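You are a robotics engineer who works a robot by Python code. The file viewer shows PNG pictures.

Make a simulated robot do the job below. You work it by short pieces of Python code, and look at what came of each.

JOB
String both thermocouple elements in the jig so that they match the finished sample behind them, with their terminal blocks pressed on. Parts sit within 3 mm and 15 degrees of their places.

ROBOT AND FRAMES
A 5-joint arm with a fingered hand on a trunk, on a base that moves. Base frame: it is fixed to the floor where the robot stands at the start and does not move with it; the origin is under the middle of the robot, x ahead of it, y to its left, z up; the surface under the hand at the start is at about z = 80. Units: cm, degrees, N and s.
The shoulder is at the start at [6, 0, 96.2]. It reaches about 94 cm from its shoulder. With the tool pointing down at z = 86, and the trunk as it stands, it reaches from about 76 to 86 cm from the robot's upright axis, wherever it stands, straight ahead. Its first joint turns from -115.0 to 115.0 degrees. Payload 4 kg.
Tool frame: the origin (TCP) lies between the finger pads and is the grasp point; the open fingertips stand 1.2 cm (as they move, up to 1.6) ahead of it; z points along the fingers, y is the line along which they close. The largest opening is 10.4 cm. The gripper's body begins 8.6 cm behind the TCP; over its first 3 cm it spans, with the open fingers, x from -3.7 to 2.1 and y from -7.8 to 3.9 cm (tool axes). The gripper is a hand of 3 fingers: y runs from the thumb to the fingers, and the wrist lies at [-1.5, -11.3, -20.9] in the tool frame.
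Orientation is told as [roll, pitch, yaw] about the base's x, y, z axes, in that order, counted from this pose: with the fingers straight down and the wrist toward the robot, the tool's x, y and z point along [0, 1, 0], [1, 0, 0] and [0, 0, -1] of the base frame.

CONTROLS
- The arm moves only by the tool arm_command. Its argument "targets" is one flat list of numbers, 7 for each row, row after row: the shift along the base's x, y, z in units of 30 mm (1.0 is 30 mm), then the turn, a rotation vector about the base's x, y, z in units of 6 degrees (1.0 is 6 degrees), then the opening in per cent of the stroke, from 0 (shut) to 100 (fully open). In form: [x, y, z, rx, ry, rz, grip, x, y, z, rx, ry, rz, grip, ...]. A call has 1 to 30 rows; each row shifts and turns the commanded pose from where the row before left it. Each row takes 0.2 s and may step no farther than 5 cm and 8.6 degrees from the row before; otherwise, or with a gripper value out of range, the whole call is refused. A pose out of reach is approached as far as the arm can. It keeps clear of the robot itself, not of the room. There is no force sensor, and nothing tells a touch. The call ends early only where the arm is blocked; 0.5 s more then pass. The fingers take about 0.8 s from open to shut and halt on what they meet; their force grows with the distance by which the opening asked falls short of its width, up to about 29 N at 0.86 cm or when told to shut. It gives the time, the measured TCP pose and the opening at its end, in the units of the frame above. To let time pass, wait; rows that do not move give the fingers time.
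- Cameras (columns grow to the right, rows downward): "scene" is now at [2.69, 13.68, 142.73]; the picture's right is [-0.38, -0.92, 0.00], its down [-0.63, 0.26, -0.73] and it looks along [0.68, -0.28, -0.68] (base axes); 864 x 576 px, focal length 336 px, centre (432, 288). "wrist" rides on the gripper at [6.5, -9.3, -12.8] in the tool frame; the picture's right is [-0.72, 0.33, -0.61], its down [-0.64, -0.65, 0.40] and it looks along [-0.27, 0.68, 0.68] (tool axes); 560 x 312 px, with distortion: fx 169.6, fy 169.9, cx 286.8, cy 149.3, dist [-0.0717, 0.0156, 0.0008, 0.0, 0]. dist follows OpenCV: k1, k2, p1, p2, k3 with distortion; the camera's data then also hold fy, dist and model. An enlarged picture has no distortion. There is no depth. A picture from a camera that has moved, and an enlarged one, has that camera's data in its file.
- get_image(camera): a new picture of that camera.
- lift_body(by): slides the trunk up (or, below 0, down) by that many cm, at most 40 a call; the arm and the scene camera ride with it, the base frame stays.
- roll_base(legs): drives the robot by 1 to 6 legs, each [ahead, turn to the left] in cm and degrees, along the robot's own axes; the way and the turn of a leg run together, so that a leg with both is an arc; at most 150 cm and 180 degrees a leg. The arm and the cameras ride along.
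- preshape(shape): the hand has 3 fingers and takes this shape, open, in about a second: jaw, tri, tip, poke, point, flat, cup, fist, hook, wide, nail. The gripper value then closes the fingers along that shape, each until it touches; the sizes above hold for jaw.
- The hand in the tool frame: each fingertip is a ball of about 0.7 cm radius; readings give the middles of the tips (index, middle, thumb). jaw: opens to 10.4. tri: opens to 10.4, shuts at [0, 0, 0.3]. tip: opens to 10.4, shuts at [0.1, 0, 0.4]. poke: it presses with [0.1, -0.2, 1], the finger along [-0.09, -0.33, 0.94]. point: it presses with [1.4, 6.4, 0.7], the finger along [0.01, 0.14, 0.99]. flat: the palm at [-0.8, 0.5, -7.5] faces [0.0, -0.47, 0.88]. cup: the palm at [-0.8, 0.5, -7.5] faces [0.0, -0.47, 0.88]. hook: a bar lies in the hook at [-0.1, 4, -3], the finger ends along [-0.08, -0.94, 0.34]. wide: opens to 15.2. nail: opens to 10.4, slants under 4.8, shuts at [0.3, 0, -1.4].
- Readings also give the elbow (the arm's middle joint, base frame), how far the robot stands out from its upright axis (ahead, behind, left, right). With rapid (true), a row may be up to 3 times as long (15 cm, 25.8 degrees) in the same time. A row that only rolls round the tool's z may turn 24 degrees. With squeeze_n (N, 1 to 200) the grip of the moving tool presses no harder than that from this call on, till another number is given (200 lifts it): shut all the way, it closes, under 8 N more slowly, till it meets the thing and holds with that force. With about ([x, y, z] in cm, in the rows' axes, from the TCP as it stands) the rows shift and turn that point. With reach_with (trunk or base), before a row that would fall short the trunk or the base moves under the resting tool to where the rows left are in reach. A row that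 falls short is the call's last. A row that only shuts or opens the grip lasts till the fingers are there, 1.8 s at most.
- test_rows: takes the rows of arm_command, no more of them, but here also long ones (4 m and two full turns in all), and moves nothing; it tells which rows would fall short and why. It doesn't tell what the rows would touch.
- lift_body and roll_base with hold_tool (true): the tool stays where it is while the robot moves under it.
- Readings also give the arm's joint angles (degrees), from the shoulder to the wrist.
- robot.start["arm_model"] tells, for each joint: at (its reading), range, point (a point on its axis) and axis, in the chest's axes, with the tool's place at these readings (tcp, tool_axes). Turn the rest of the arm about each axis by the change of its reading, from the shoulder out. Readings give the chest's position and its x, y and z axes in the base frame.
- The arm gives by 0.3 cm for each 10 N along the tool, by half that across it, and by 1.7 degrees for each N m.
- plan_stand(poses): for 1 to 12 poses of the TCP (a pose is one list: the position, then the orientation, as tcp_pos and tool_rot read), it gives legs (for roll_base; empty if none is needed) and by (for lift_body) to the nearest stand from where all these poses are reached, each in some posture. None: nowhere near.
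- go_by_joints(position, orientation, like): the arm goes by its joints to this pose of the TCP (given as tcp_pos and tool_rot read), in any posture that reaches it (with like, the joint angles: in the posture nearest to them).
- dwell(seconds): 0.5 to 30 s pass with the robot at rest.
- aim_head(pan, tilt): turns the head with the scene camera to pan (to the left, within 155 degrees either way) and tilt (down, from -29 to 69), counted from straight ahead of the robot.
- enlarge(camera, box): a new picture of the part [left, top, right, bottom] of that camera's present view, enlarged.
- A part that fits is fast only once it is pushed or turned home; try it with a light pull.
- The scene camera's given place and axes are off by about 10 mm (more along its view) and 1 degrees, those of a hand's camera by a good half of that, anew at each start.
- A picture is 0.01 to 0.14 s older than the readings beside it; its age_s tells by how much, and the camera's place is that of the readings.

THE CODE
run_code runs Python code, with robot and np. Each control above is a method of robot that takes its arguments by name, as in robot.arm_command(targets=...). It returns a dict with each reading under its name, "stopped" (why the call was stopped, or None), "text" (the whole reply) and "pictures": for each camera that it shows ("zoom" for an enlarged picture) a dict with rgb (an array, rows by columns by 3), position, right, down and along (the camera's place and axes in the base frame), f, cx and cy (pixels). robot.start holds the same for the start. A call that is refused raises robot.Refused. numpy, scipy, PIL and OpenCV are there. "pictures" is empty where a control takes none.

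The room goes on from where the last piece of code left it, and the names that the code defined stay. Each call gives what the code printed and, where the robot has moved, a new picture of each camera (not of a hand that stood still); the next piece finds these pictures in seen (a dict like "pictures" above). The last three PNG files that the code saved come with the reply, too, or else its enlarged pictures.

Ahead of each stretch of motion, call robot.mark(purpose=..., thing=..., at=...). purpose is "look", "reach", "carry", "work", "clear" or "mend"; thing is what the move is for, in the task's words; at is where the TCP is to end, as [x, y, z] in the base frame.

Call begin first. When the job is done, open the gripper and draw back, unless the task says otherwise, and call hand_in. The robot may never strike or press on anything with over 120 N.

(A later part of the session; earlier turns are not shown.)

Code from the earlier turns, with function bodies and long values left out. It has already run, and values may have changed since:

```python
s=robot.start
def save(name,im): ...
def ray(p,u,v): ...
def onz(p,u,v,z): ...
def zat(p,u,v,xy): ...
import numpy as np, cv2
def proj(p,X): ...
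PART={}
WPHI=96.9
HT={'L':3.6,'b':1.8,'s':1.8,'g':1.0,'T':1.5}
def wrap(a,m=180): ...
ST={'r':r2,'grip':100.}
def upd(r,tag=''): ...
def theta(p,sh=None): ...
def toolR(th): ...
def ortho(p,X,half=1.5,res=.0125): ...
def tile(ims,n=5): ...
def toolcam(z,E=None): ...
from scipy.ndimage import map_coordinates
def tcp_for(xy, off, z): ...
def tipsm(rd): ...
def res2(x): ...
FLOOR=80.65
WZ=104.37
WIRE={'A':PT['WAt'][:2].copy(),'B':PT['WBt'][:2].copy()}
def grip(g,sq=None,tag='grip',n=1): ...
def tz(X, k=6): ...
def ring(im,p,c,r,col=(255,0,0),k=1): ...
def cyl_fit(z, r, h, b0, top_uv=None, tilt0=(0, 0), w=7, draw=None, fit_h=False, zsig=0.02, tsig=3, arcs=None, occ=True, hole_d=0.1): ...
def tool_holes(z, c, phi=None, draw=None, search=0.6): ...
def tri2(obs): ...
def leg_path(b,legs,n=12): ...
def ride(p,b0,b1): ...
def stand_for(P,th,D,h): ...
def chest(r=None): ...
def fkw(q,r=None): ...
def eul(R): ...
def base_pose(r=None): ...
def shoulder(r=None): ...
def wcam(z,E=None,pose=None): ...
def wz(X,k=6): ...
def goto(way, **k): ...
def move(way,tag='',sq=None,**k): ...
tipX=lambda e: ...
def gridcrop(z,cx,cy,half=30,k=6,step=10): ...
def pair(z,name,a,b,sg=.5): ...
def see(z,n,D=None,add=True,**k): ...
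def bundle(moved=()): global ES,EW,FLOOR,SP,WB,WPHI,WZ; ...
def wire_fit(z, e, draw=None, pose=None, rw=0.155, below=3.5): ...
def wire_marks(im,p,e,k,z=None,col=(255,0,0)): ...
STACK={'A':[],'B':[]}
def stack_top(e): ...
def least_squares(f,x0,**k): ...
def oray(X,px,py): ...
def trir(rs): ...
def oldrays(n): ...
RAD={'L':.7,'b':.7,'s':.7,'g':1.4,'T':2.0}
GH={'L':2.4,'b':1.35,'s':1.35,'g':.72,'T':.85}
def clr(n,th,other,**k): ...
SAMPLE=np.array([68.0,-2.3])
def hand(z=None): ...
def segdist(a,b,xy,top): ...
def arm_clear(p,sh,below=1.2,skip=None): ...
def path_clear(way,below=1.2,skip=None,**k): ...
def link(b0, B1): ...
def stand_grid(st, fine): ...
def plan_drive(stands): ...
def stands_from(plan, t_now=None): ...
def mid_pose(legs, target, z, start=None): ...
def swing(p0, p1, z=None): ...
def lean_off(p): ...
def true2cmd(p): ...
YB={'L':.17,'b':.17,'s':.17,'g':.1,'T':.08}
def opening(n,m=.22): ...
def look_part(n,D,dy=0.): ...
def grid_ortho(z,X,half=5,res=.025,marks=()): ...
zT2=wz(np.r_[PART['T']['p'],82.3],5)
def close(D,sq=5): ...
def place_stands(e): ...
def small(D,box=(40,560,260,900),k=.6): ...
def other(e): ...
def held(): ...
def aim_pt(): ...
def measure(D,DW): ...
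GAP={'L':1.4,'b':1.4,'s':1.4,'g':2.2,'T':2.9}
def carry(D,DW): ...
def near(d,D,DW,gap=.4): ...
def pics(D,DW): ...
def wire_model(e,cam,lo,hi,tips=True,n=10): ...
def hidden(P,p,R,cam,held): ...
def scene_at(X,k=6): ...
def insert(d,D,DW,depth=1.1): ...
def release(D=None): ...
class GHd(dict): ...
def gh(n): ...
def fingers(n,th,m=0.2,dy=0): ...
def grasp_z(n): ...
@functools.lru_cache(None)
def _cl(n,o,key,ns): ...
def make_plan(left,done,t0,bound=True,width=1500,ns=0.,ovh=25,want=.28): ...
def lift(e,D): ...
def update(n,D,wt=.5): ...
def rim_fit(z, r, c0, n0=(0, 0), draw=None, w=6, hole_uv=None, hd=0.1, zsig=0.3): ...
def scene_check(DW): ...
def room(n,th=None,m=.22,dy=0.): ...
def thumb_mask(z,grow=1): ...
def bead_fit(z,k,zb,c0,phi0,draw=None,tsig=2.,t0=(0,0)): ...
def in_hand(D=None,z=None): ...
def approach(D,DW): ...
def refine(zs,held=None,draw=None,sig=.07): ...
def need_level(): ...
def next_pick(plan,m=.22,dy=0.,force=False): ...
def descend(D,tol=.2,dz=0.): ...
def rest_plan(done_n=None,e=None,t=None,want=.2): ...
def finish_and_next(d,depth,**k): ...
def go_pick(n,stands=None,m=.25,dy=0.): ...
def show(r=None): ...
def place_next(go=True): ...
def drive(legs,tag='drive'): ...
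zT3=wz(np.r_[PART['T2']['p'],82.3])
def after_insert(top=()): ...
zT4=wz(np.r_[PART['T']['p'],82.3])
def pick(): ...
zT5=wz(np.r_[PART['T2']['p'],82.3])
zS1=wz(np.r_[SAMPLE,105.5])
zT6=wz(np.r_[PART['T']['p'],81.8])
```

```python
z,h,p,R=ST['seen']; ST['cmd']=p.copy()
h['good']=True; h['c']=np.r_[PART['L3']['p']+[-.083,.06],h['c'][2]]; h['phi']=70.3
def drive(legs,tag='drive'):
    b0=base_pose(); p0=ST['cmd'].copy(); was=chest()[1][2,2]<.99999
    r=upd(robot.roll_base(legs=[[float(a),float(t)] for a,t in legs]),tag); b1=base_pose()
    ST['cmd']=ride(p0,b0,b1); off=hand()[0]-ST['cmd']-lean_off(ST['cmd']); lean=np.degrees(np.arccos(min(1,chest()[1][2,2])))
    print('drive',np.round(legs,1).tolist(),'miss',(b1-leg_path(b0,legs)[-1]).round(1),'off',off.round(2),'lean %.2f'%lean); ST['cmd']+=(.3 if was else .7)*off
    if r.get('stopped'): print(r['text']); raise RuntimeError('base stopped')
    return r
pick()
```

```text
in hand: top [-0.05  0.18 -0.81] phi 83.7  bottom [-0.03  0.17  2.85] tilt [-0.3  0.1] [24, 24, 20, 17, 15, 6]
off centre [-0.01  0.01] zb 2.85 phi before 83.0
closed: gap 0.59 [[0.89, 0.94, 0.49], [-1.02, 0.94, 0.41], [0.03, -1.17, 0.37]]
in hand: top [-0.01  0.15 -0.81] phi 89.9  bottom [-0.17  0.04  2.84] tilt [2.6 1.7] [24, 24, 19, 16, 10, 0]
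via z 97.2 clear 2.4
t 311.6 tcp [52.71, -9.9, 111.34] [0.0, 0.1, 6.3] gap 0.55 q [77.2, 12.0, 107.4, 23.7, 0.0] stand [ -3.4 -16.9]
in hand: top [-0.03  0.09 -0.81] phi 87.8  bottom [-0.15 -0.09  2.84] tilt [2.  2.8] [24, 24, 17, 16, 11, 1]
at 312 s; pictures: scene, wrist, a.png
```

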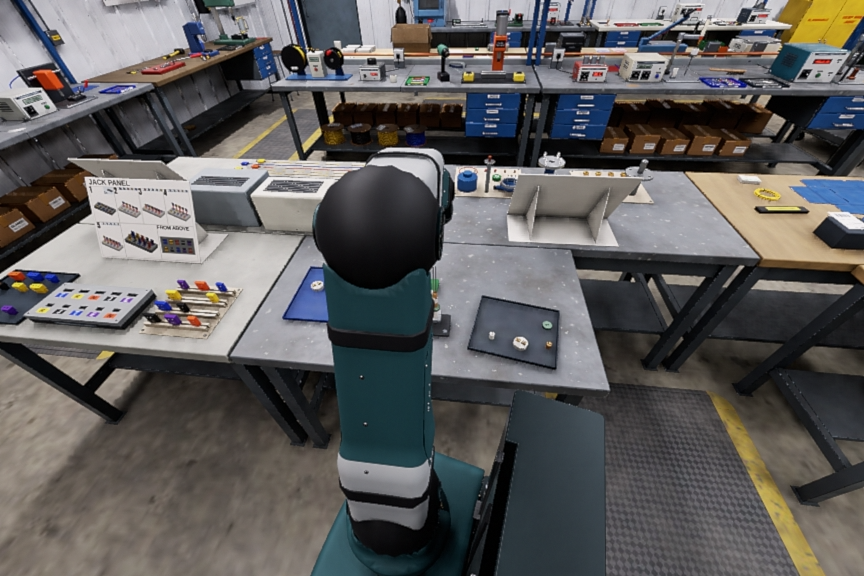

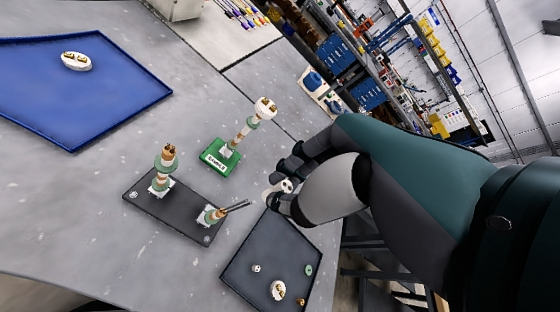

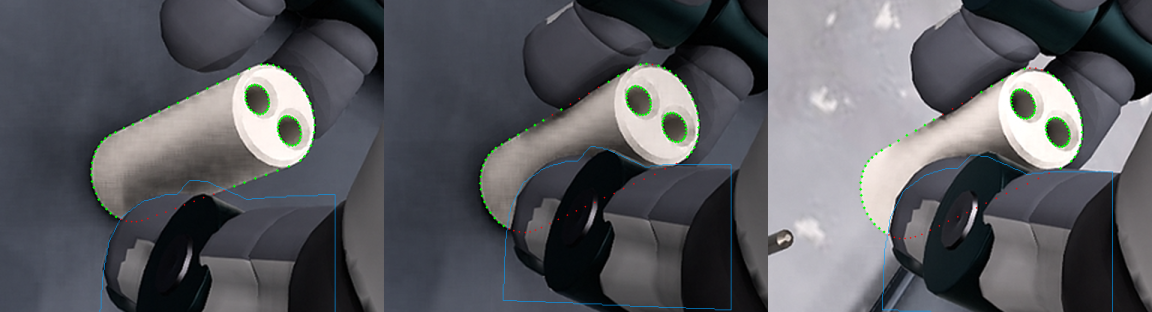

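```python
def carry(D,DW):
    e=ST['e']; th,sts,pl=place_stands(e); ST['plan']=pl
    if abs(th-theta(WIRE[e]))>3.6: drive(plan_drive(sts))
    tg=true2cmd(tcp_for(WIRE[e],aim_pt(),WZ+ST['zb']+GAP[ST['n'][0]])); c=ST['cmd'].copy(); via=np.r_[tg[:2],max(c[2],tg[2])]
    way=swing(c,via)+[via,tg]; cl=path_clear(way,below=ST['zb']+.1,skip=e,rad=2.5); print('clear',round(cl,1)); assert cl>1
    move(way,rad=2.5,v1=.6,acc=1.1,tag='hover'); show(); return measure(D,DW)
place_next()
```

```text
clear 8.5
t 312.7 tcp [52.75, -9.56, 109.03] [0.1, 0.1, 6.3] gap 0.55 q [77.0, 13.7, 109.3, 20.1, 0.2] stand [ -3.4 -16.9]
in hand: top [-0.03  0.1  -0.81] phi 88.0  bottom [-0.15 -0.08  2.84] tilt [2.  2.9] [24, 24, 18, 15, 10, 0]
refine shift [-0.03 -0.03  0.01] sd [0.01 0.   0.02] n [(58, 18), (58, 22)] rms px 0.59
wire in tool [-0.11  0.01  4.39] gap 1.54 error (tool x,y) [0.04 0.08] yaw err -2.6 hand tilt [0.1 0.1] true-cmd [-0.07 -0.05  0.14]
in hand: top [ 0.03  0.05 -0.81] phi 89.8  bottom [-0.14  0.02  2.84] tilt [2.7 0.5] [24, 24, 17, 15, 9, 0]
refine shift [ 0.02  0.04 -0.01] sd [0.01 0.   0.02] n [(40, 5), (61, 23)] rms px 0.46
wire in tool [-0.1  -0.14  3.18] gap 0.33 error (tool x,y) [ 0.03 -0.16] yaw err -0.8 hand tilt [0.1 0.1] true-cmd [ 0.01 -0.09  0.07]
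trim
in hand: top [ 0.03  0.05 -0.81] phi 89.7  bottom [-0.14  0.02  2.84] tilt [2.6 0.5] [24, 24, 16, 16, 9, 0]
refine shift [-0.05  0.06 -0.01] sd [0.01 0.01 0.02] n [(34, 0), (64, 26)] rms px 0.52
wire in tool [-0.15  0.05  3.15] gap 0.30 error (tool x,y) [-0.02  0.03] yaw err -0.9 hand tilt [0.1 0.1] true-cmd [-0.07 -0.07  0.04]
in hand: top [ 0.06  0.1  -0.81] phi 88.0  bottom [-0.15 -0.02  2.84] tilt [3.2 1.9] [24, 24, 17, 17, 9, 0]
refine shift [0.02 0.01 0.04] sd [0.01 0.01 0.02] n [(21, 0), (61, 24)] rms px 0.50
wire in tool [-0.12 -0.    1.76] gap -1.09 error (tool x,y) [0.01 0.01] yaw err -2.6 hand tilt [0.1 0.2] true-cmd [-0.04 -0.08  0.05]
depth 1.09 slip 0.06
stacks {'A': ['L1', 'g2', 'b1', 's2', 'b2', 'L2', 'g1', 's1', 'b3'], 'B': ['L4', 'g4', 'b4', 's3', 'b6', 'L3']}
[('g3', -40, -12, 13, -32, 1.26), ('T', 13, 11, 16, -25, 3.72), ('s4', 17, -48, -68, 45, 3.21), ('b5', -35, -19, -45, 29, 0.36)]
g3 -> B drive dth -19.0 D 66.0 q1 108
drive [[-21.6, 5.7]] miss [-0.1 -0.1 -0. ] off [ 0.1  -0.01  0.06] lean 0.02
via z 92.0 clear 15.3
t 322.6 tcp [59.34, -43.08, 85.96] [0.1, 0.2, -5.3] gap 3.34 q [94.2, 49.0, 95.5, -1.3, 0.2] stand [ -8.1 -38.2]
room {}
g3 [ 59.404 -43.113] d [-0.02 -0.05] phi 116.7 (116.6) sp 0.640 sc 1.66 
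part in tool [-0.07  0.04  4.57] hand [ 59.39 -43.05  85.94] [ 0.1  0.2 -5.3]
at 323 s; pictures: scene, wrist, a.png
```

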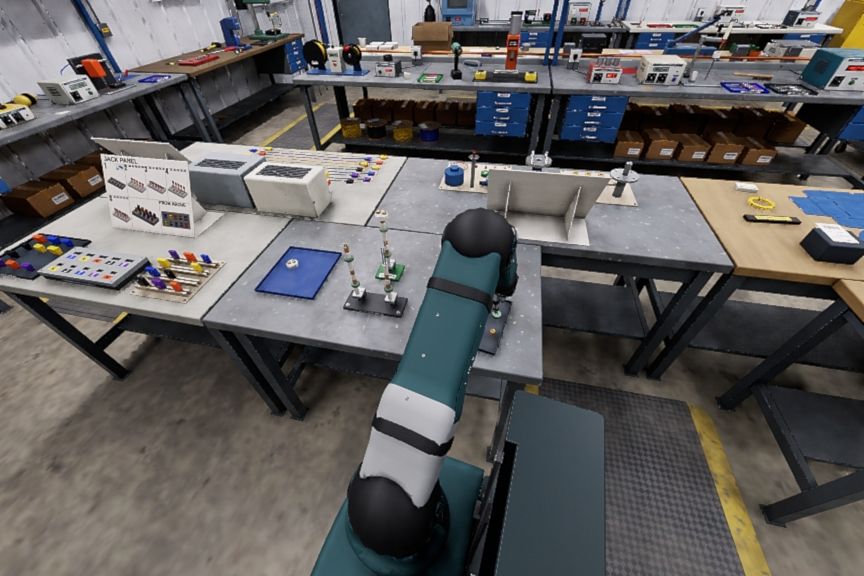

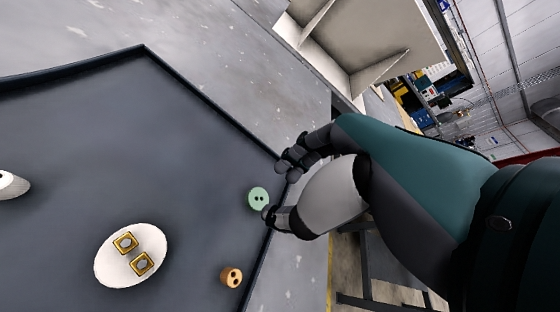

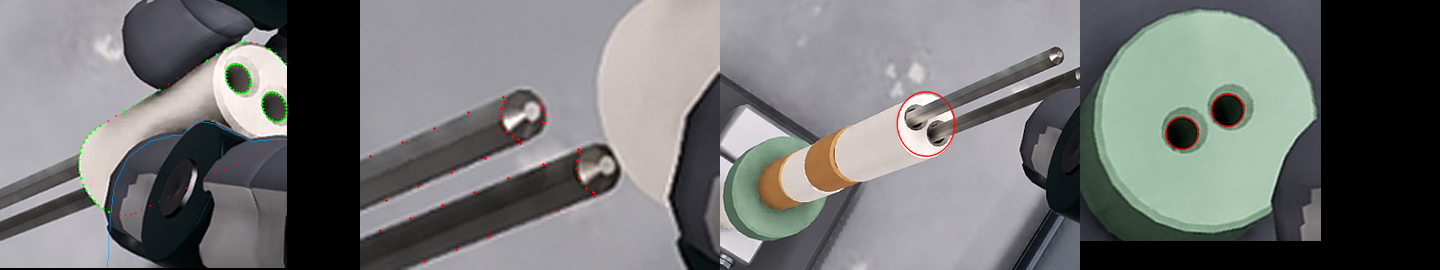

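```python
zT7=wz(np.r_[PART['T2']['p'],82.2],4.5); update('b5',[])
pick()
```

```text
b5 [ 51.574 -43.394] d [ 0.01 -0.09] phi 49.0 (49.0) sp 0.641 sc 1.52 
in hand: top [-0.02 -0.03  0.18] phi 122.1  bottom [-0.02 -0.03  1.14] tilt [ 0.5 -0.3] 51
off centre [ 0.02 -0.13] zb 1.14 phi before 122.0
closed: gap 2.18 [[0.88, 1.68, 0.38], [-0.84, 1.79, 0.48], [-0.01, -1.94, 0.35]]
in hand: top [-0.01 -0.15  0.18] phi 120.6  bottom [-0.01 -0.15  1.14] tilt [0.8 0.3] 36
via z 90.6 clear 22.3
t 327.6 tcp [59.27, -43.02, 109.44] [0.1, 0.2, -5.4] gap 2.24 q [94.3, 26.0, 90.5, 26.7, 0.2] stand [ -8.1 -38.2]
in hand: top [-0.01 -0.13  0.18] phi 118.8  bottom [-0.01 -0.13  1.14] tilt [-1.2  0.6] 31
at 328 s; pictures: scene, wrist, a.png
```

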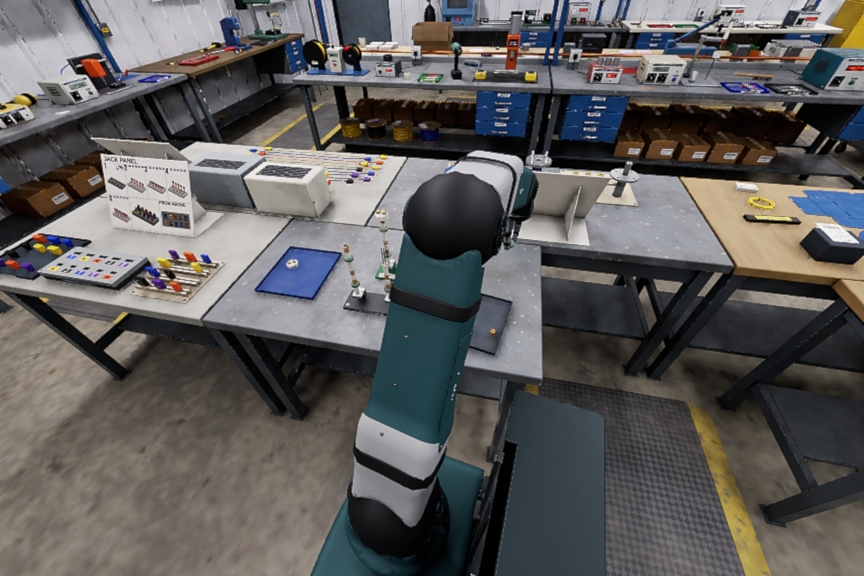

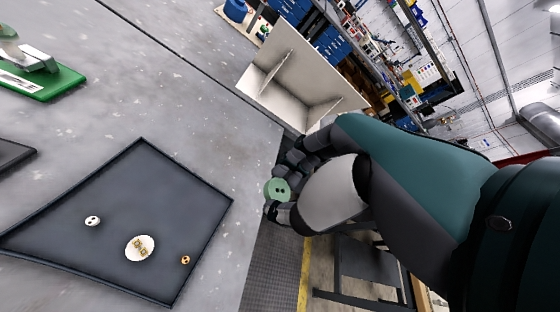

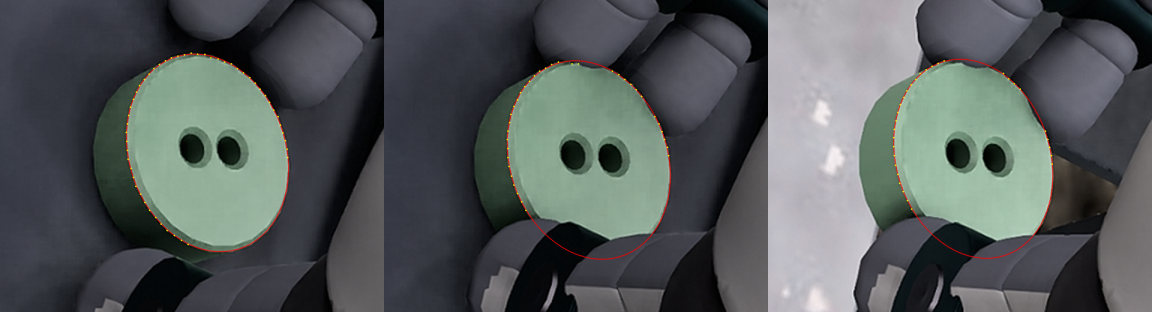

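```python
assert ST['n']=='g3' and ST['cmd'][2]>108 and 1.5<ST['r']['finger_gap']<2.5 and np.linalg.norm(ST['tilt'])<4
place_next()
```

```text
drive [[49.3, -2.2], [0.0, -8.0]] miss [-0.1  0.3 -0.1] off [ 0.14 -0.08  0.03] lean 0.01
clear 4.4
t 332.9 tcp [52.84, -9.71, 107.98] [0.0, 0.4, -22.1] gap 2.05 q [101.0, 18.4, 104.5, 20.4, 0.0] stand [ 0.5 10.6]
in hand: top [ 0.01 -0.19  0.18] phi 121.0  bottom [ 0.01 -0.19  1.14] tilt [0.2 0.3] 37
refine shift [0.   0.04 0.  ] sd [0.01 0.   0.02] n [(31, 12), (64, 28)] rms px 0.56
wire in tool [-0.12 -0.11  3.3 ] gap 2.17 error (tool x,y) [-0.14  0.06] yaw err 2.1 hand tilt [-0.1  0.4] true-cmd [ 0.04  0.11 -0.04]
in hand: top [ 0.01 -0.15  0.18] phi 119.0  bottom [ 0.01 -0.15  1.14] tilt [-0.4  1.2] 34
refine shift [ 0.01 -0.05  0.  ] sd [0.01 0.   0.03] n [(12, 0), (64, 27)] rms px 0.46
wire in tool [ 0.04 -0.17  1.55] gap 0.42 error (tool x,y) [ 0.03 -0.02] yaw err -0.3 hand tilt [0.1 0.4] true-cmd [ 0.02  0.08 -0.02]
in hand: top [-0.   -0.19  0.18] phi 118.3  bottom [-0.   -0.19  1.14] tilt [-0.3  1.6] 39
refine shift [0.07 0.03 0.02] sd [0.01 0.   0.03] n [(8, 0), (67, 28)] rms px 0.43
wire in tool [-0.09 -0.17  0.41] gap -0.73 error (tool x,y) [-0.09  0.02] yaw err -1.0 hand tilt [0.2 0.4] true-cmd [ 0.07  0.17 -0.03]
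depth 0.73 slip 0.04
stacks {'A': ['L1', 'g2', 'b1', 's2', 'b2', 'L2', 'g1', 's1', 'b3'], 'B': ['L4', 'g4', 'b4', 's3', 'b6', 'L3', 'g3']}
[('T', 10, 13, 13, -22, 3.57), ('s4', 14, -46, -71, 47, 3.17), ('b5', -35, -19, -44, 28, 0.32), ('T2', -45, 3, -51, 34, 1.37)]
at 336 s; pictures: scene, wrist, a.png
```

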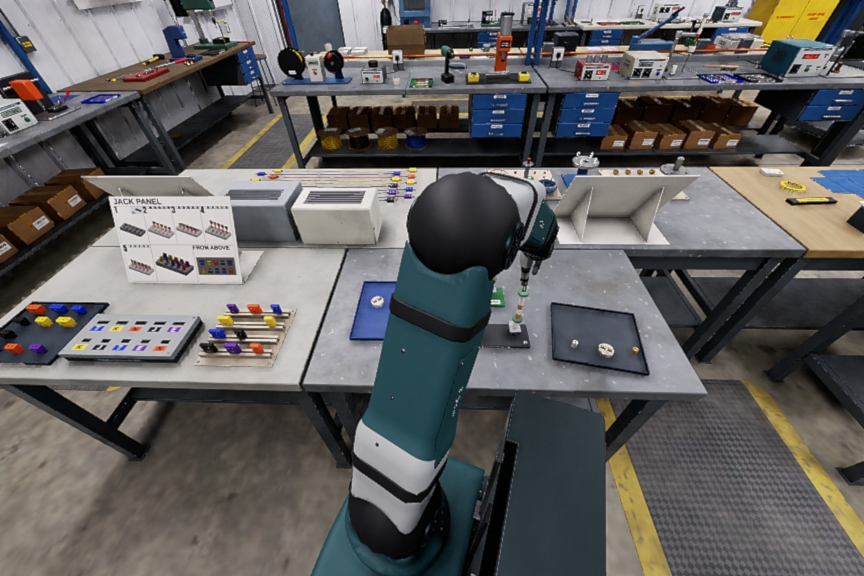

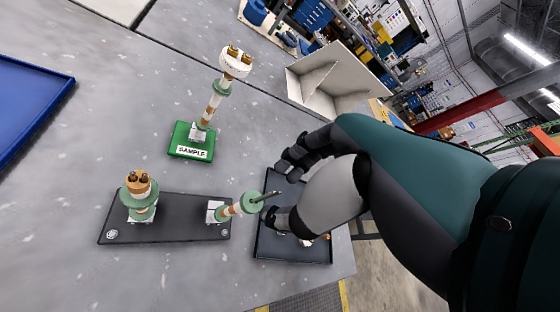

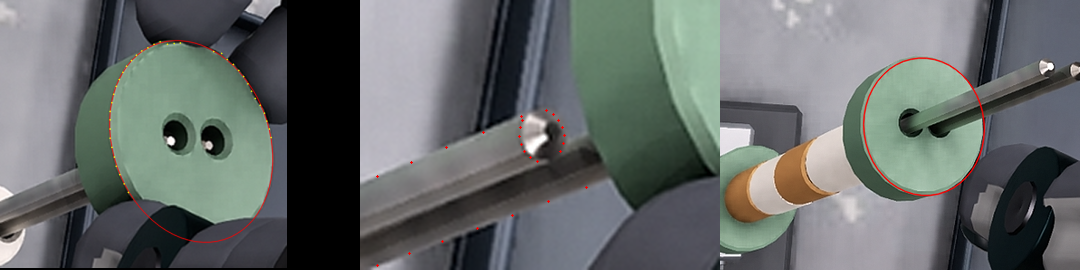

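```python
def screws(p,c,phi,draw=None,zs=None):
    # p: camera with z up; c: rough middle of the two screw tops
    res=.0125; half=2.2; im,W=ortho(p,c,half,res); f=im.astype(np.float32); br=((f[...,0]-f[...,2])/(f[...,0]+25)>.3).astype(np.float32); lum=f.mean(2)
    k=np.arange(-40,41)*res; rr=np.hypot(*np.meshgrid(k,k)); ker=((rr>.38)&(rr<.48))/((rr>.38)&(rr<.48)).sum()-(rr<.24)/(rr<.24).sum(); F=cv2.filter2D(br,-1,ker.astype(np.float32))
    N=len(F); yy,xx=np.mgrid[:N,:N]; msk=np.hypot(yy-N//2,xx-N//2)*res<.7; best=(-9,)
    for a in phi+np.arange(-16,17,2):
        dy,dx=int(round(-.91*np.cos(np.radians(a))/res)),int(round(-.91*np.sin(np.radians(a))/res)); Sx=np.where(msk,np.roll(F,(dy,dx),(0,1))+np.roll(F,(-dy,-dx),(0,1)),-8); i=np.unravel_index(Sx.argmax(),Sx.shape)
        if Sx[i]>best[0]: best=(Sx[i],i,dy,dx)
    out=[];ar=[]
    for sg in(1,-1):
        cy,cx=best[1][0]+sg*best[2],best[1][1]+sg*best[3]; d=np.hypot(yy-cy,xx-cx)*res; ref=np.median(lum[d<.15]); m=((np.abs(lum-ref)<.28*ref)&(br<.5)&(d<.42)).astype(np.uint8)
        m=cv2.morphologyEx(m,cv2.MORPH_OPEN,np.ones((7,7),np.uint8)); n_,lab=cv2.connectedComponents(m); l=np.bincount(lab[d<.15]).argmax(); m=lab==l; cy,cx=yy[m].mean(),xx[m].mean(); ar.append(round(2*np.sqrt(m.sum()/np.pi)*res,2))
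        out.append(np.array([c[0]-(cy*res-half),c[1]-(cx*res-half),c[2]])); cs,_=cv2.findContours(m.astype(np.uint8),0,1); cv2.polylines(im,cs,True,(255,0,0),1)
    if draw is not None: draw.append(cv2.resize(im,(235,235),interpolation=cv2.INTER_AREA))
    d=out[0]-out[1]; return dict(c=(out[0]+out[1])/2,phi=np.degrees(np.arctan2(d[1],d[0]))%180,sp=np.linalg.norm(d),dia=ar,uv=proj(p,(out[0]+out[1])/2),score=best[0])
D=[]
for n,zs in (('T',(zT2,zT4,zT6)),('T2',(zT3,zT5,zT7))):
    rs=[]
    for z in zs:
        p=wcam(z); h=screws(p,np.r_[PART[n]['p'],82.75],PART[n]['phi'],D); rs.append(ray(p,*h['uv'])); print(n,h['c'].round(2),round(h['phi'],1),round(h['sp'],3),h['dia'],'view',rs[-1][1].round(2))
    print(n,trir(rs))
zS3=wz(np.r_[SAMPLE,105.5]); rs=[]
for z in (zS1,zS3):
    p=wcam(z); h=screws(p,np.r_[SAMPLE,105.95],96.8,D); rs.append(ray(p,*h['uv'])); print('sample',h['c'].round(2),round(h['phi'],1),round(h['sp'],3),h['dia'])
print(trir(rs)); save('a.png',tile(D,4))
```

```text
T [60.72 34.09 82.75] 132.8 1.808 [np.float64(0.53), np.float64(0.53)] view [ 0.3   0.09 -0.95]
T [60.74 34.2  82.75] 132.9 1.801 [np.float64(0.54), np.float64(0.53)] view [ 0.09 -0.17 -0.98]
T [60.74 34.17 82.75] 132.8 1.792 [np.float64(0.53), np.float64(0.54)] view [ 0.46  0.02 -0.89]
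T (array([60.77 , 34.151, 82.633]), [0.05, 0.03, 0.04])
T2 [ 50.77 -35.44  82.75] 65.6 1.8 [np.float64(0.54), np.float64(0.55)] view [ 0.11 -0.71 -0.69]
T2 [ 50.86 -35.43  82.75] 65.8 1.809 [np.float64(0.54), np.float64(0.54)] view [ 0.28  0.18 -0.94]
T2 [ 50.82 -35.54  82.75] 65.8 1.811 [np.float64(0.54), np.float64(0.53)] view [-0.04  0.01 -1.  ]
T2 (array([ 50.817, -35.48 ,  82.746]), [0.05, 0.07, 0.06])
sample [ 68.12  -2.46 105.95] 96.7 1.828 [np.float64(0.55), np.float64(0.55)]
sample [ 68.    -2.3  105.95] 97.7 0.016 [np.float64(4.96), np.float64(4.96)]
(array([ 68.22 ,  -2.386, 105.796]), [0.07, 0.07])
at 336 s; pictures: a.png
```

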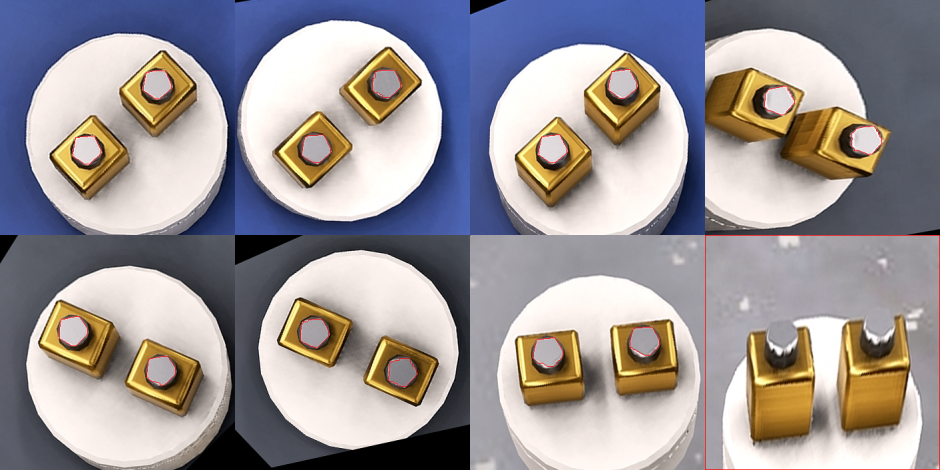

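```python
PART['T'].update(p=np.array([60.74,34.15]),phi=132.8); PART['T2'].update(p=np.array([50.82,-35.47]),phi=65.7); SCR=2.33
for n,z in (('T2',zT7),('T2',zT5),('T2',zT3),('T',zT6),('T',zT4)):
    p=wcam(z); c=screws(p,np.r_[PART[n]['p'],82.75],PART[n]['phi'])['c']; v=c[:2]-p['position'][:2]; a0=np.arctan2(v[1],v[0]); o=[]
    for zz in (81.6,81.8,82.0):
        A=a0+np.radians(np.linspace(-80,80,17)); rr=np.arange(1.6,2.5,.005); R_=[]
        for a in A:
            uv=proj(p,np.c_[c[0]+rr*np.cos(a),c[1]+rr*np.sin(a),zz+0*rr]); g=map_coordinates(cv2.GaussianBlur(z['rgb'][...,0].astype(np.float32),(0,0),.8),uv.T[::-1]-.5,order=1); R_.append(rr[np.argmin(np.gradient(g))])
        R_=np.array(R_); o.append((zz,round(float(np.median(R_[[0,1,2,-3,-2,-1]])),3),round(float(np.median(R_[6:11])),3)))
    print(n,o)
RAD['T']=1.95; HT['T']=1.45; GH['T']=.8; YB['T']=.0
next_pick(ST['plan'],m=.35)
def look_block(D):
    n=ST['n']; X=np.r_[PART[n]['p'],FLOOR+SCR]; z=wz(X-[0,0,.5]); h=screws(wcam(z),X,PART[n]['phi'],D); h['good']=abs(h['sp']-1.8)<.05; p,R=hand(z); ST['seen']=(z,h,p,R)
    print(h['c'].round(2),'phi %.1f sp %.3f'%(h['phi'],h['sp']),h['dia'],'in tool',(R.T@(h['c']-p)).round(2))
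D=[]; look_block(D); save('a.png',tile(D))
```

```text
T2 [(81.6, 2.002, 2.0), (81.8, 1.98, 1.97), (82.0, 1.95, 1.94)]
T2 [(81.6, 2.015, 2.03), (81.8, 1.975, 1.945), (82.0, 1.927, 1.86)]
T2 [(81.6, 2.027, 2.075), (81.8, 1.935, 1.875), (82.0, 1.822, 1.65)]
T [(81.6, 2.005, 2.03), (81.8, 1.95, 1.91), (82.0, 1.887, 1.795)]
T [(81.6, 2.002, 2.01), (81.8, 1.97, 1.955), (82.0, 1.942, 1.9)]
T -> A same stand dth -0.6 D 65.9 q1 59
via z 112.0 clear 1.7
t 341.1 tcp [60.83, 34.15, 87.36] [0.1, 0.4, 19.5] gap 4.33 q [59.2, 50.8, 88.5, 4.1, 0.1] stand [ 0.5 10.6]
room {}
[60.78 34.12 82.75] phi 132.9 sp 1.814 [np.float64(0.54), np.float64(0.55)] in tool [-0.04 -0.02  4.59]
at 341 s; pictures: scene, wrist, a.png
```

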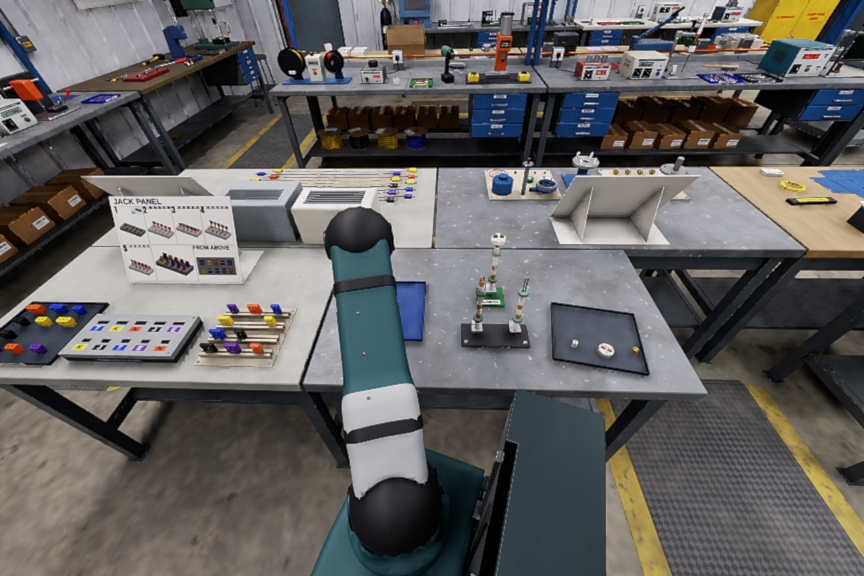

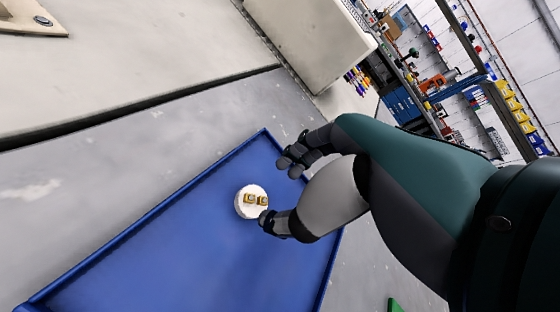

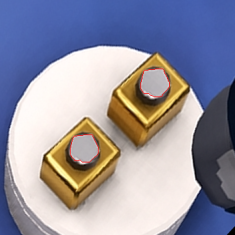

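```python
RAD['T']=2.0; HT['T']=1.33; GH['T']=.74
_in_hand=in_hand
def in_hand(D=None,z=None):
    if ST['n'][0]!='T': return _in_hand(D,z)
    zb=ST['zb']; z=tz([0,0,zb-1.0],5.2); p=toolcam(z); M=toolR(0); q=dict(p)
    for k in('position','right','down','along'): q[k]=M@p[k]
    h=screws(q,M@np.array([0,-.05,zb-SCR]),ST['phit']); c=M@h['c']; good=abs(h['sp']-1.8)<.06
    x,cnt,rms=rim_fit(z,2.0,np.r_[c[:2],zb-1.24],draw=D,hole_uv=h['uv'] if good else None,hd=-(SCR-1.24),zsig=.03,w=8)
    if good: ST['phit']=h['phi']
    ST['top']=c; ST['tilt']=x[3:5]; ST['bot']=np.r_[x[:2]-np.radians(x[3:5])*1.24,zb]; ST['zT']=z
    print('in hand: screws',c.round(2),'phi %.1f sp %.3f'%(h['phi'],h['sp']),'' if good else 'SCREWS NOT FOUND','rim',x.round(2),cnt,'rms %.2f'%rms,'bottom',ST['bot'].round(2)); return z,good
D=[]
ok=descend(D) and close(D,sq=7) and lift('A',D)
save('a.png',small(D,box=(0,624,220,900)))
```

```text
in hand: screws [-0.08 -0.19 -1.15] phi 113.4 sp 1.812  rim [-0.1  -0.16 -0.05  0.12 -0.17] 45 rms 0.40 bottom [-0.1  -0.16  1.18]
off centre [-0.04 -0.19] zb 1.18 phi before 113.3
closed: gap 3.29 [[0.94, 2.38, 0.4], [-0.87, 2.38, 0.32], [-0.06, -2.54, 0.28]]
in hand: screws [-0.1  -0.15 -1.15] phi 113.5 sp 1.793  rim [-0.11 -0.14 -0.06  0.3   0.27] 40 rms 0.62 bottom [-0.12 -0.15  1.18]
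via z 90.6 clear 13.9
t 346.3 tcp [48.87, 16.93, 109.53] [0.1, 0.3, 5.4] gap 3.19 q [73.2, 6.2, 118.2, 18.9, 0.2] stand [ 0.5 10.6]
in hand: screws [-0.11 -0.11 -1.15] phi 112.9 sp 1.795  rim [-0.12 -0.1  -0.05 -0.41  0.84] 33 rms 0.46 bottom [-0.11 -0.12  1.18]
at 346 s; pictures: scene, wrist, a.png
```

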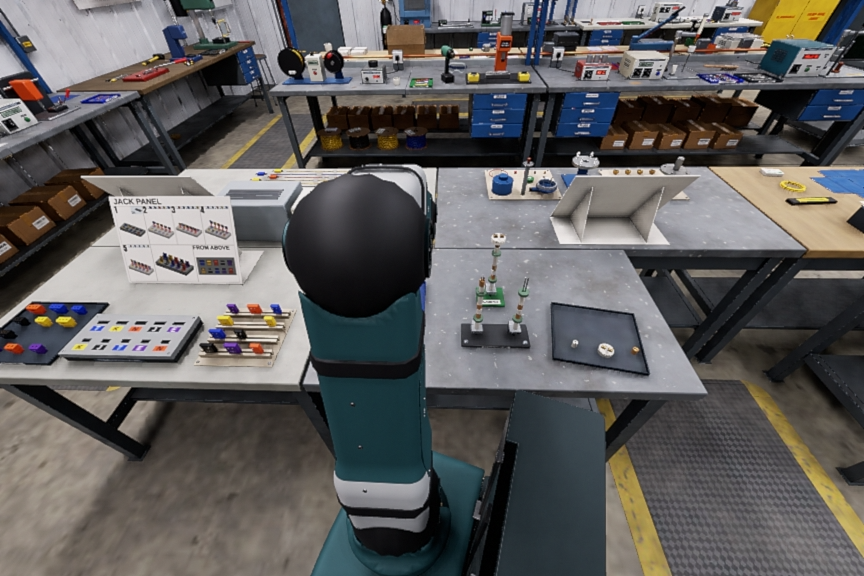

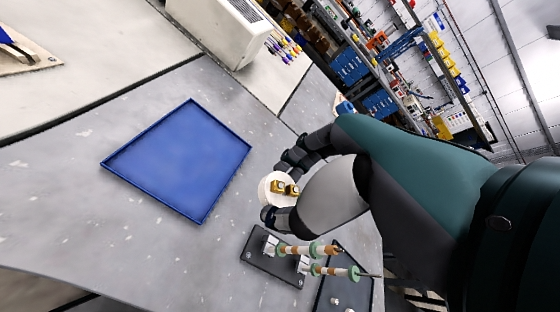

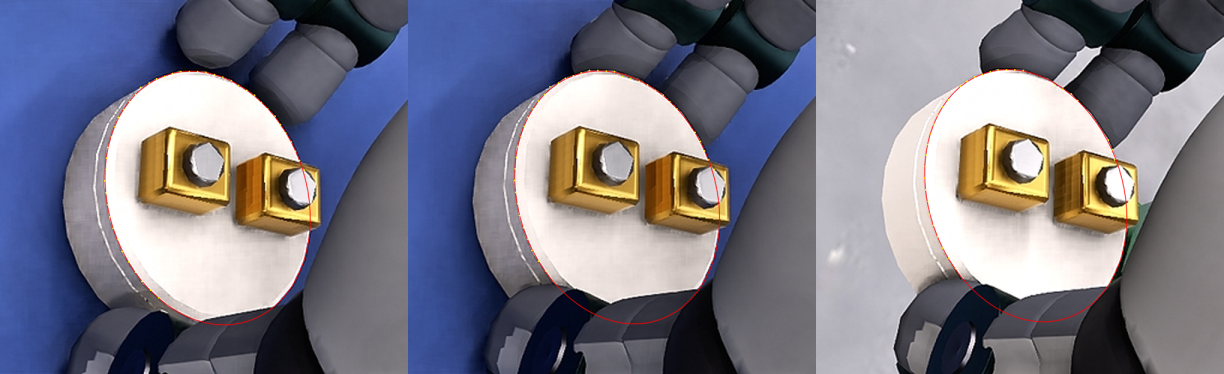

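```python
def measure(D,DW):
    e=ST['e']; o=other(e); z=tz([0,0,ST['zb']-HT[ST['n'][0]]/2+(2.5 if ST['n'][0]=='T' else 1.0)]); _,good=in_hand(D,z); zs=[(z,e)]
    p,R=hand(z); tc=toolcam(s['pictures']['wrist']); X=R.T@(tipX(o)-[0,0,.6]-p); uv=proj(tc,X)
    if len(STACK[o])<10 and (X-tc['position'])@tc['along']>3 and 5<uv[0]<555 and 5<uv[1]<307: zs.append((tz(X),o))
    p,R=refine(zs,held(),DW); w=R.T@(tipX(e)-p); a=aim_pt(); d=tipX(e)-(p+R@a); ye=wrap(eul(R)[2]+ST['phit']-WPHI); ST['last']=(z,p,R)
    print('wire in tool',w.round(2),'gap %.2f'%-d[2],'error (tool x,y)',(R.T@np.r_[d[:2],0])[:2].round(2),'yaw err %.1f'%ye,'hand tilt',eul(R)[:2].round(1),'true-cmd',(p-ST['cmd']).round(2))
    return d,ye,good
GAP['T']=3.2
D=[];DW=[]; d,ye,good=carry(D,DW); scene_check(DW); save('a.png',tile(DW,4))
```

```text
drive [[4.2, -18.9]] miss [-0.  0.  0.] off [ 0.21 -0.2  -0.08] lean 0.02
clear 8.6
t 348.9 tcp [51.65, 1.43, 109.15] [0.0, 0.5, -15.8] gap 3.19 q [75.8, 7.4, 117.3, 18.6, 0.1] stand [ 4.2 13.4]
in hand: screws [-0.1  -0.1  -1.15] phi 112.8 sp 1.792  rim [-0.11 -0.1  -0.05 -0.47  0.98] 31 rms 0.43 bottom [-0.1  -0.12  1.18]
refine shift [-0.01  0.01 -0.01] sd [0.02 0.03 0.05] n [(20, 8)] rms px 0.58
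wire in tool [-0.25 -0.07  4.46] gap 3.28 error (tool x,y) [-0.14  0.02] yaw err 0.1 hand tilt [0.  0.4] true-cmd [0.03 0.16 0.08]
at 349 s; pictures: scene, wrist, a.png
```

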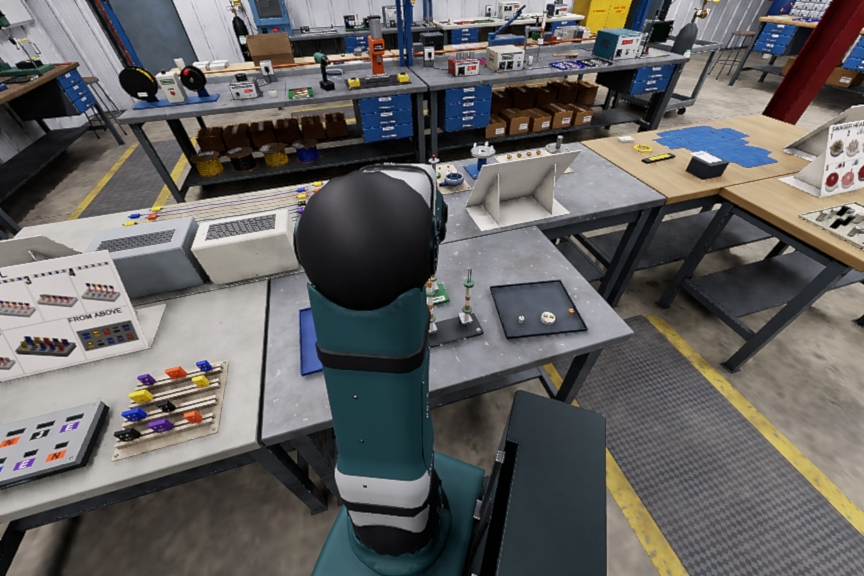

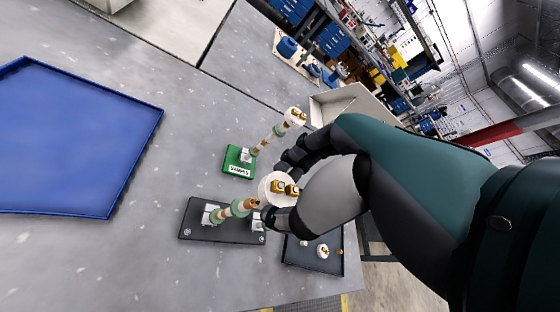

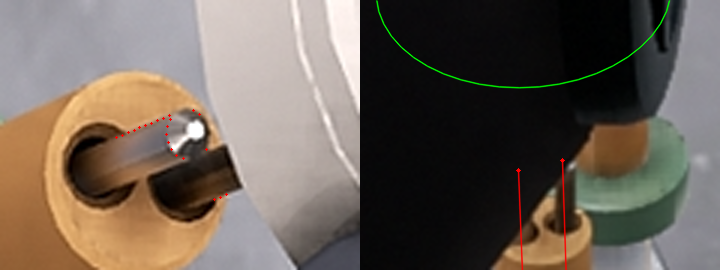

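```python
def full_cam(pose):
    z=dict(s['pictures']['wrist']); return wcam(z,pose=pose)
def landmarks(pts):
    z,p,R=ST['last']; fc=full_cam((p,R)); L=[]
    for (u,v),zz,half in pts:
        X=onz(fc,u,v,zz); q=wz(X); L.append((X,half,ortho(wcam(q,pose=(p,R)),X,half,.0125)[0]))
    ST['LM']=L; return [l[2] for l in L]
def track(draw=None,skip=()):
    z=tz([0,0,1]); p0,R=hand(z); pr=ST['prev']; p0=.5*p0+.5*(pr[0]+ST['cmd']-pr[1]) if pr[3]!=ST['r']['clock'] else pr[0]; A=[];b=[]
    prep=lambda im:(lambda g:g-cv2.GaussianBlur(g,(0,0),14))(cv2.GaussianBlur(np.log(im.astype(np.float32).mean(2)+20),(0,0),2))
    for i,(X,half,ref) in enumerate(ST['LM']):
        if i in skip: continue
        cam=wcam(wz(X),pose=(p0,R)); im=ortho(cam,X,half,.0125)[0]; m=32; cc=cv2.matchTemplate(prep(im),prep(ref)[m:-m,m:-m],cv2.TM_CCOEFF_NORMED); j,k=np.unravel_index(cc.argmax(),cc.shape)
        e=-np.array([j-m,k-m])*.0125; sl=(X-cam['position'])[:2]/(cam['position'][2]-X[2]); print('  landmark',i,e.round(3),'cc %.2f'%cc.max())
        if draw is not None: draw.append(im)
        if cc.max()>.7: sg=.012+.0007*np.linalg.norm(X-cam['position']); A+=[np.array([1,0,sl[0]])/sg,np.array([0,1,sl[1]])/sg]; b+=list(-e/sg)
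    A=np.vstack(A+[np.eye(3)/.07]); d=np.linalg.lstsq(A,np.r_[b,0,0,0],rcond=None)[0]; print('  track shift',d.round(3),'sd',np.sqrt(np.diag(np.linalg.inv(A.T@A))).round(3)); p=p0+d
    ST['prev']=(p,ST['cmd'].copy(),ST['n'],ST['r']['clock']); ST['last']=(z,p,R); return p,R
def measure_block(D,DL=None,skip=()):
    _,good=in_hand(D); p,R=track(DL,skip); e=ST['e']; d=tipX(e)-(p+R@aim_pt()); ye=wrap(eul(R)[2]+ST['phit']-WPHI)
    print('gap %.2f'%-d[2],'error (tool x,y)',(R.T@np.r_[d[:2],0])[:2].round(2),'yaw err %.1f'%ye,'true-cmd',(p-ST['cmd']).round(2)); return d,ye,good
refs=landmarks([((186,234),81.7,1.6),((239,171),81.3,1.8),((110,216),81.2,1.6),((236,208),99.7,1.3)])
c=ST['cmd'].copy(); dd=d+[0,0,.4]; move([c+dd*[1,1,.35],c+dd],v=1.1,v0=.7,v1=.3,acc=.3,rad=.4,tag='near')
D=[];DL=[]; d,ye,good=measure_block(D,DL); save('a.png',tile([cv2.resize(i,(200,200)) for i in refs+DL],4))
```

```text
in hand: screws [-0.1  -0.1  -1.15] phi 112.8 sp 1.791  rim [-0.11 -0.1  -0.05 -0.43  0.95] 31 rms 0.41 bottom [-0.11 -0.12  1.18]
  landmark 0 [0.062 0.05 ] cc 0.98
  landmark 1 [0.05  0.038] cc 0.99
  landmark 2 [0.062 0.025] cc 0.98
  landmark 3 [0.025 0.062] cc 0.91
  track shift [-0.049 -0.039  0.028] sd [0.02  0.02  0.047]
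gap 0.40 error (tool x,y) [0.11 0.06] yaw err -0.3 true-cmd [-0.07  0.06  0.08]
at 350 s; pictures: scene, wrist, a.png
```

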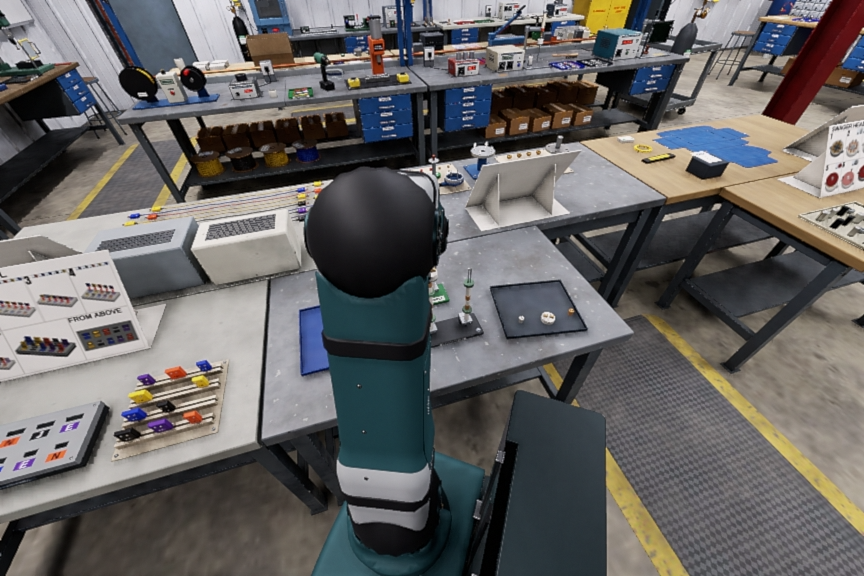

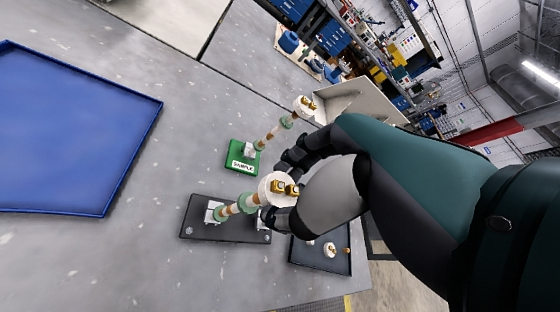

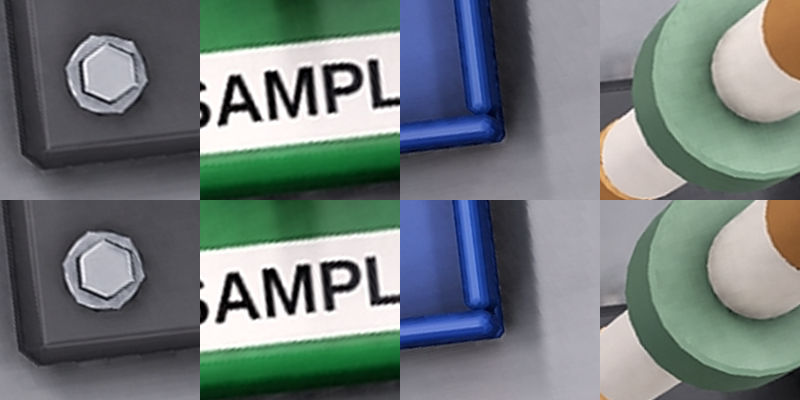

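```python
robot.mark(purpose='work',thing='press the terminal block onto the left wires',at=[*map(float,WIRE['A']),104.7])
top0=ST['top'].copy(); c=ST['cmd'].copy(); dd=np.r_[.75*d[:2],0]
move([c+dd+[0,0,-.15],c+dd+[0,0,d[2]-.55]],v=.25,v0=.2,v1=.2,acc=.03,rad=.1,tag='insert'); show()
D=[]; d,ye,good=measure_block(D); print('slip',(ST['top']-top0).round(3)); save('a.png',small(D,box=(0,624,220,900)))
```

```text
t 351.5 tcp [51.7, 1.35, 105.32] [0.1, 0.3, -16.2] gap 3.19 q [76.0, 11.0, 120.0, 12.3, 0.3] stand [ 4.2 13.5]
in hand: screws [-0.1  -0.1  -1.15] phi 112.8 sp 1.793  rim [-0.11 -0.1  -0.05 -0.35  0.9 ] 32 rms 0.41 bottom [-0.11 -0.12  1.18]
  landmark 0 [ 0.    -0.025] cc 0.98
  landmark 1 [ 0.    -0.038] cc 0.99
  landmark 2 [ 0.    -0.038] cc 0.98
  landmark 3 [ 0.    -0.012] cc 0.86
  track shift [-0.002  0.025  0.01 ] sd [0.02  0.019 0.045]
gap -0.55 error (tool x,y) [ 0.01 -0.01] yaw err -0.3 true-cmd [-0.03  0.07  0.08]
slip [ 0.002 -0.006  0.   ]
at 352 s; pictures: scene, wrist, a.png
```

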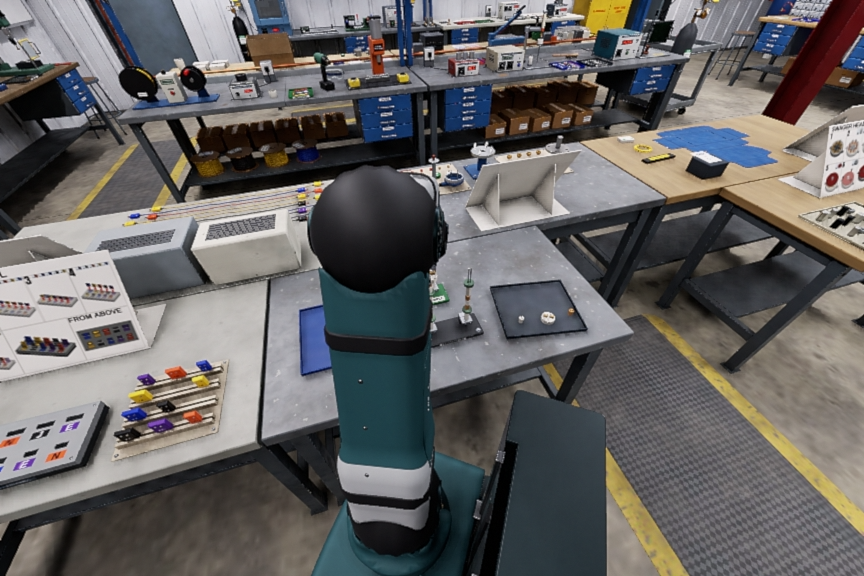

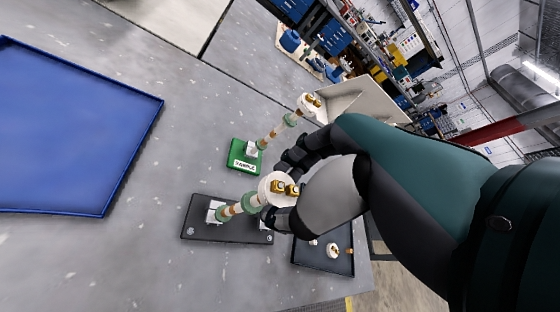

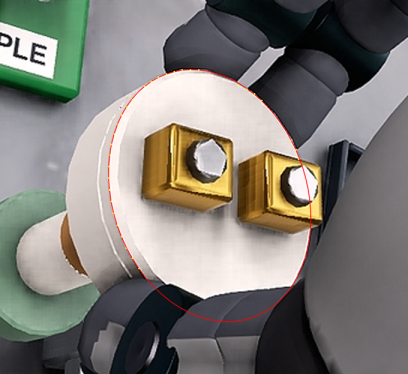

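```python
def block_height(e,pose=None,z0=105.95,D=None):
    p,R=pose or hand(); X=np.r_[WIRE[e],z0]; z=tz(R.T@(X-[0,0,.8]-p),5.2); cam=wcam(z,pose=(p,R)); h=screws(cam,X,WPHI,D); Y=zat(cam,*h['uv'],WIRE[e])
    print('block: screw tops z %.2f -> base %.2f'%(Y[2],Y[2]-SCR),'aside %.2f'%np.linalg.norm(Y[:2]-WIRE[e]),'phi %.1f sp %.3f'%(h['phi'],h['sp']),'| in tool z %.2f'%(R.T@(Y-p))[2]); return Y[2]-SCR
block_height('A',ST['last'][1:])
grip(0,sq=20); c=ST['cmd'].copy()
move([c+[0,0,-.9]],v=.2,v0=.15,v1=.15,acc=.03,tag='press'); show(); print(ST['r']['fingertips'])
p,R=track(skip=(3,)); print('hand',p,'true-cmd',p-ST['cmd']); D=[]; block_height('A',(p,R),D=D); save('a.png',tile([D[0],tz([0,0,.5],5)['rgb']]))
```

```text
block: screw tops z 106.53 -> base 104.20 aside 0.01 phi 96.4 sp 1.867 | in tool z -1.19
t 353.4 tcp [51.73, 1.23, 104.79] [0.2, 0.1, -16.2] gap 3.01 q [75.9, 11.5, 120.3, 11.3, 0.3] stand [ 4.1 13.4]
[[0.85, 2.08, 0.41], [-0.75, 2.21, 0.22], [-0.13, -2.51, 0.31]]
  landmark 0 [0.025 0.   ] cc 0.98
  landmark 1 [-0.1   0.05] cc 0.99
  landmark 2 [ 0.025 -0.088] cc 0.98
  track shift [-0.013  0.024  0.12 ] sd [0.024 0.022 0.051]
hand [ 51.674   1.346 104.783] true-cmd [-0.023  0.086  0.417]
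block: screw tops z 106.02 -> base 103.69 aside 0.01 phi 97.9 sp 1.819 | in tool z -1.24
at 353 s; pictures: scene, wrist, a.png
```

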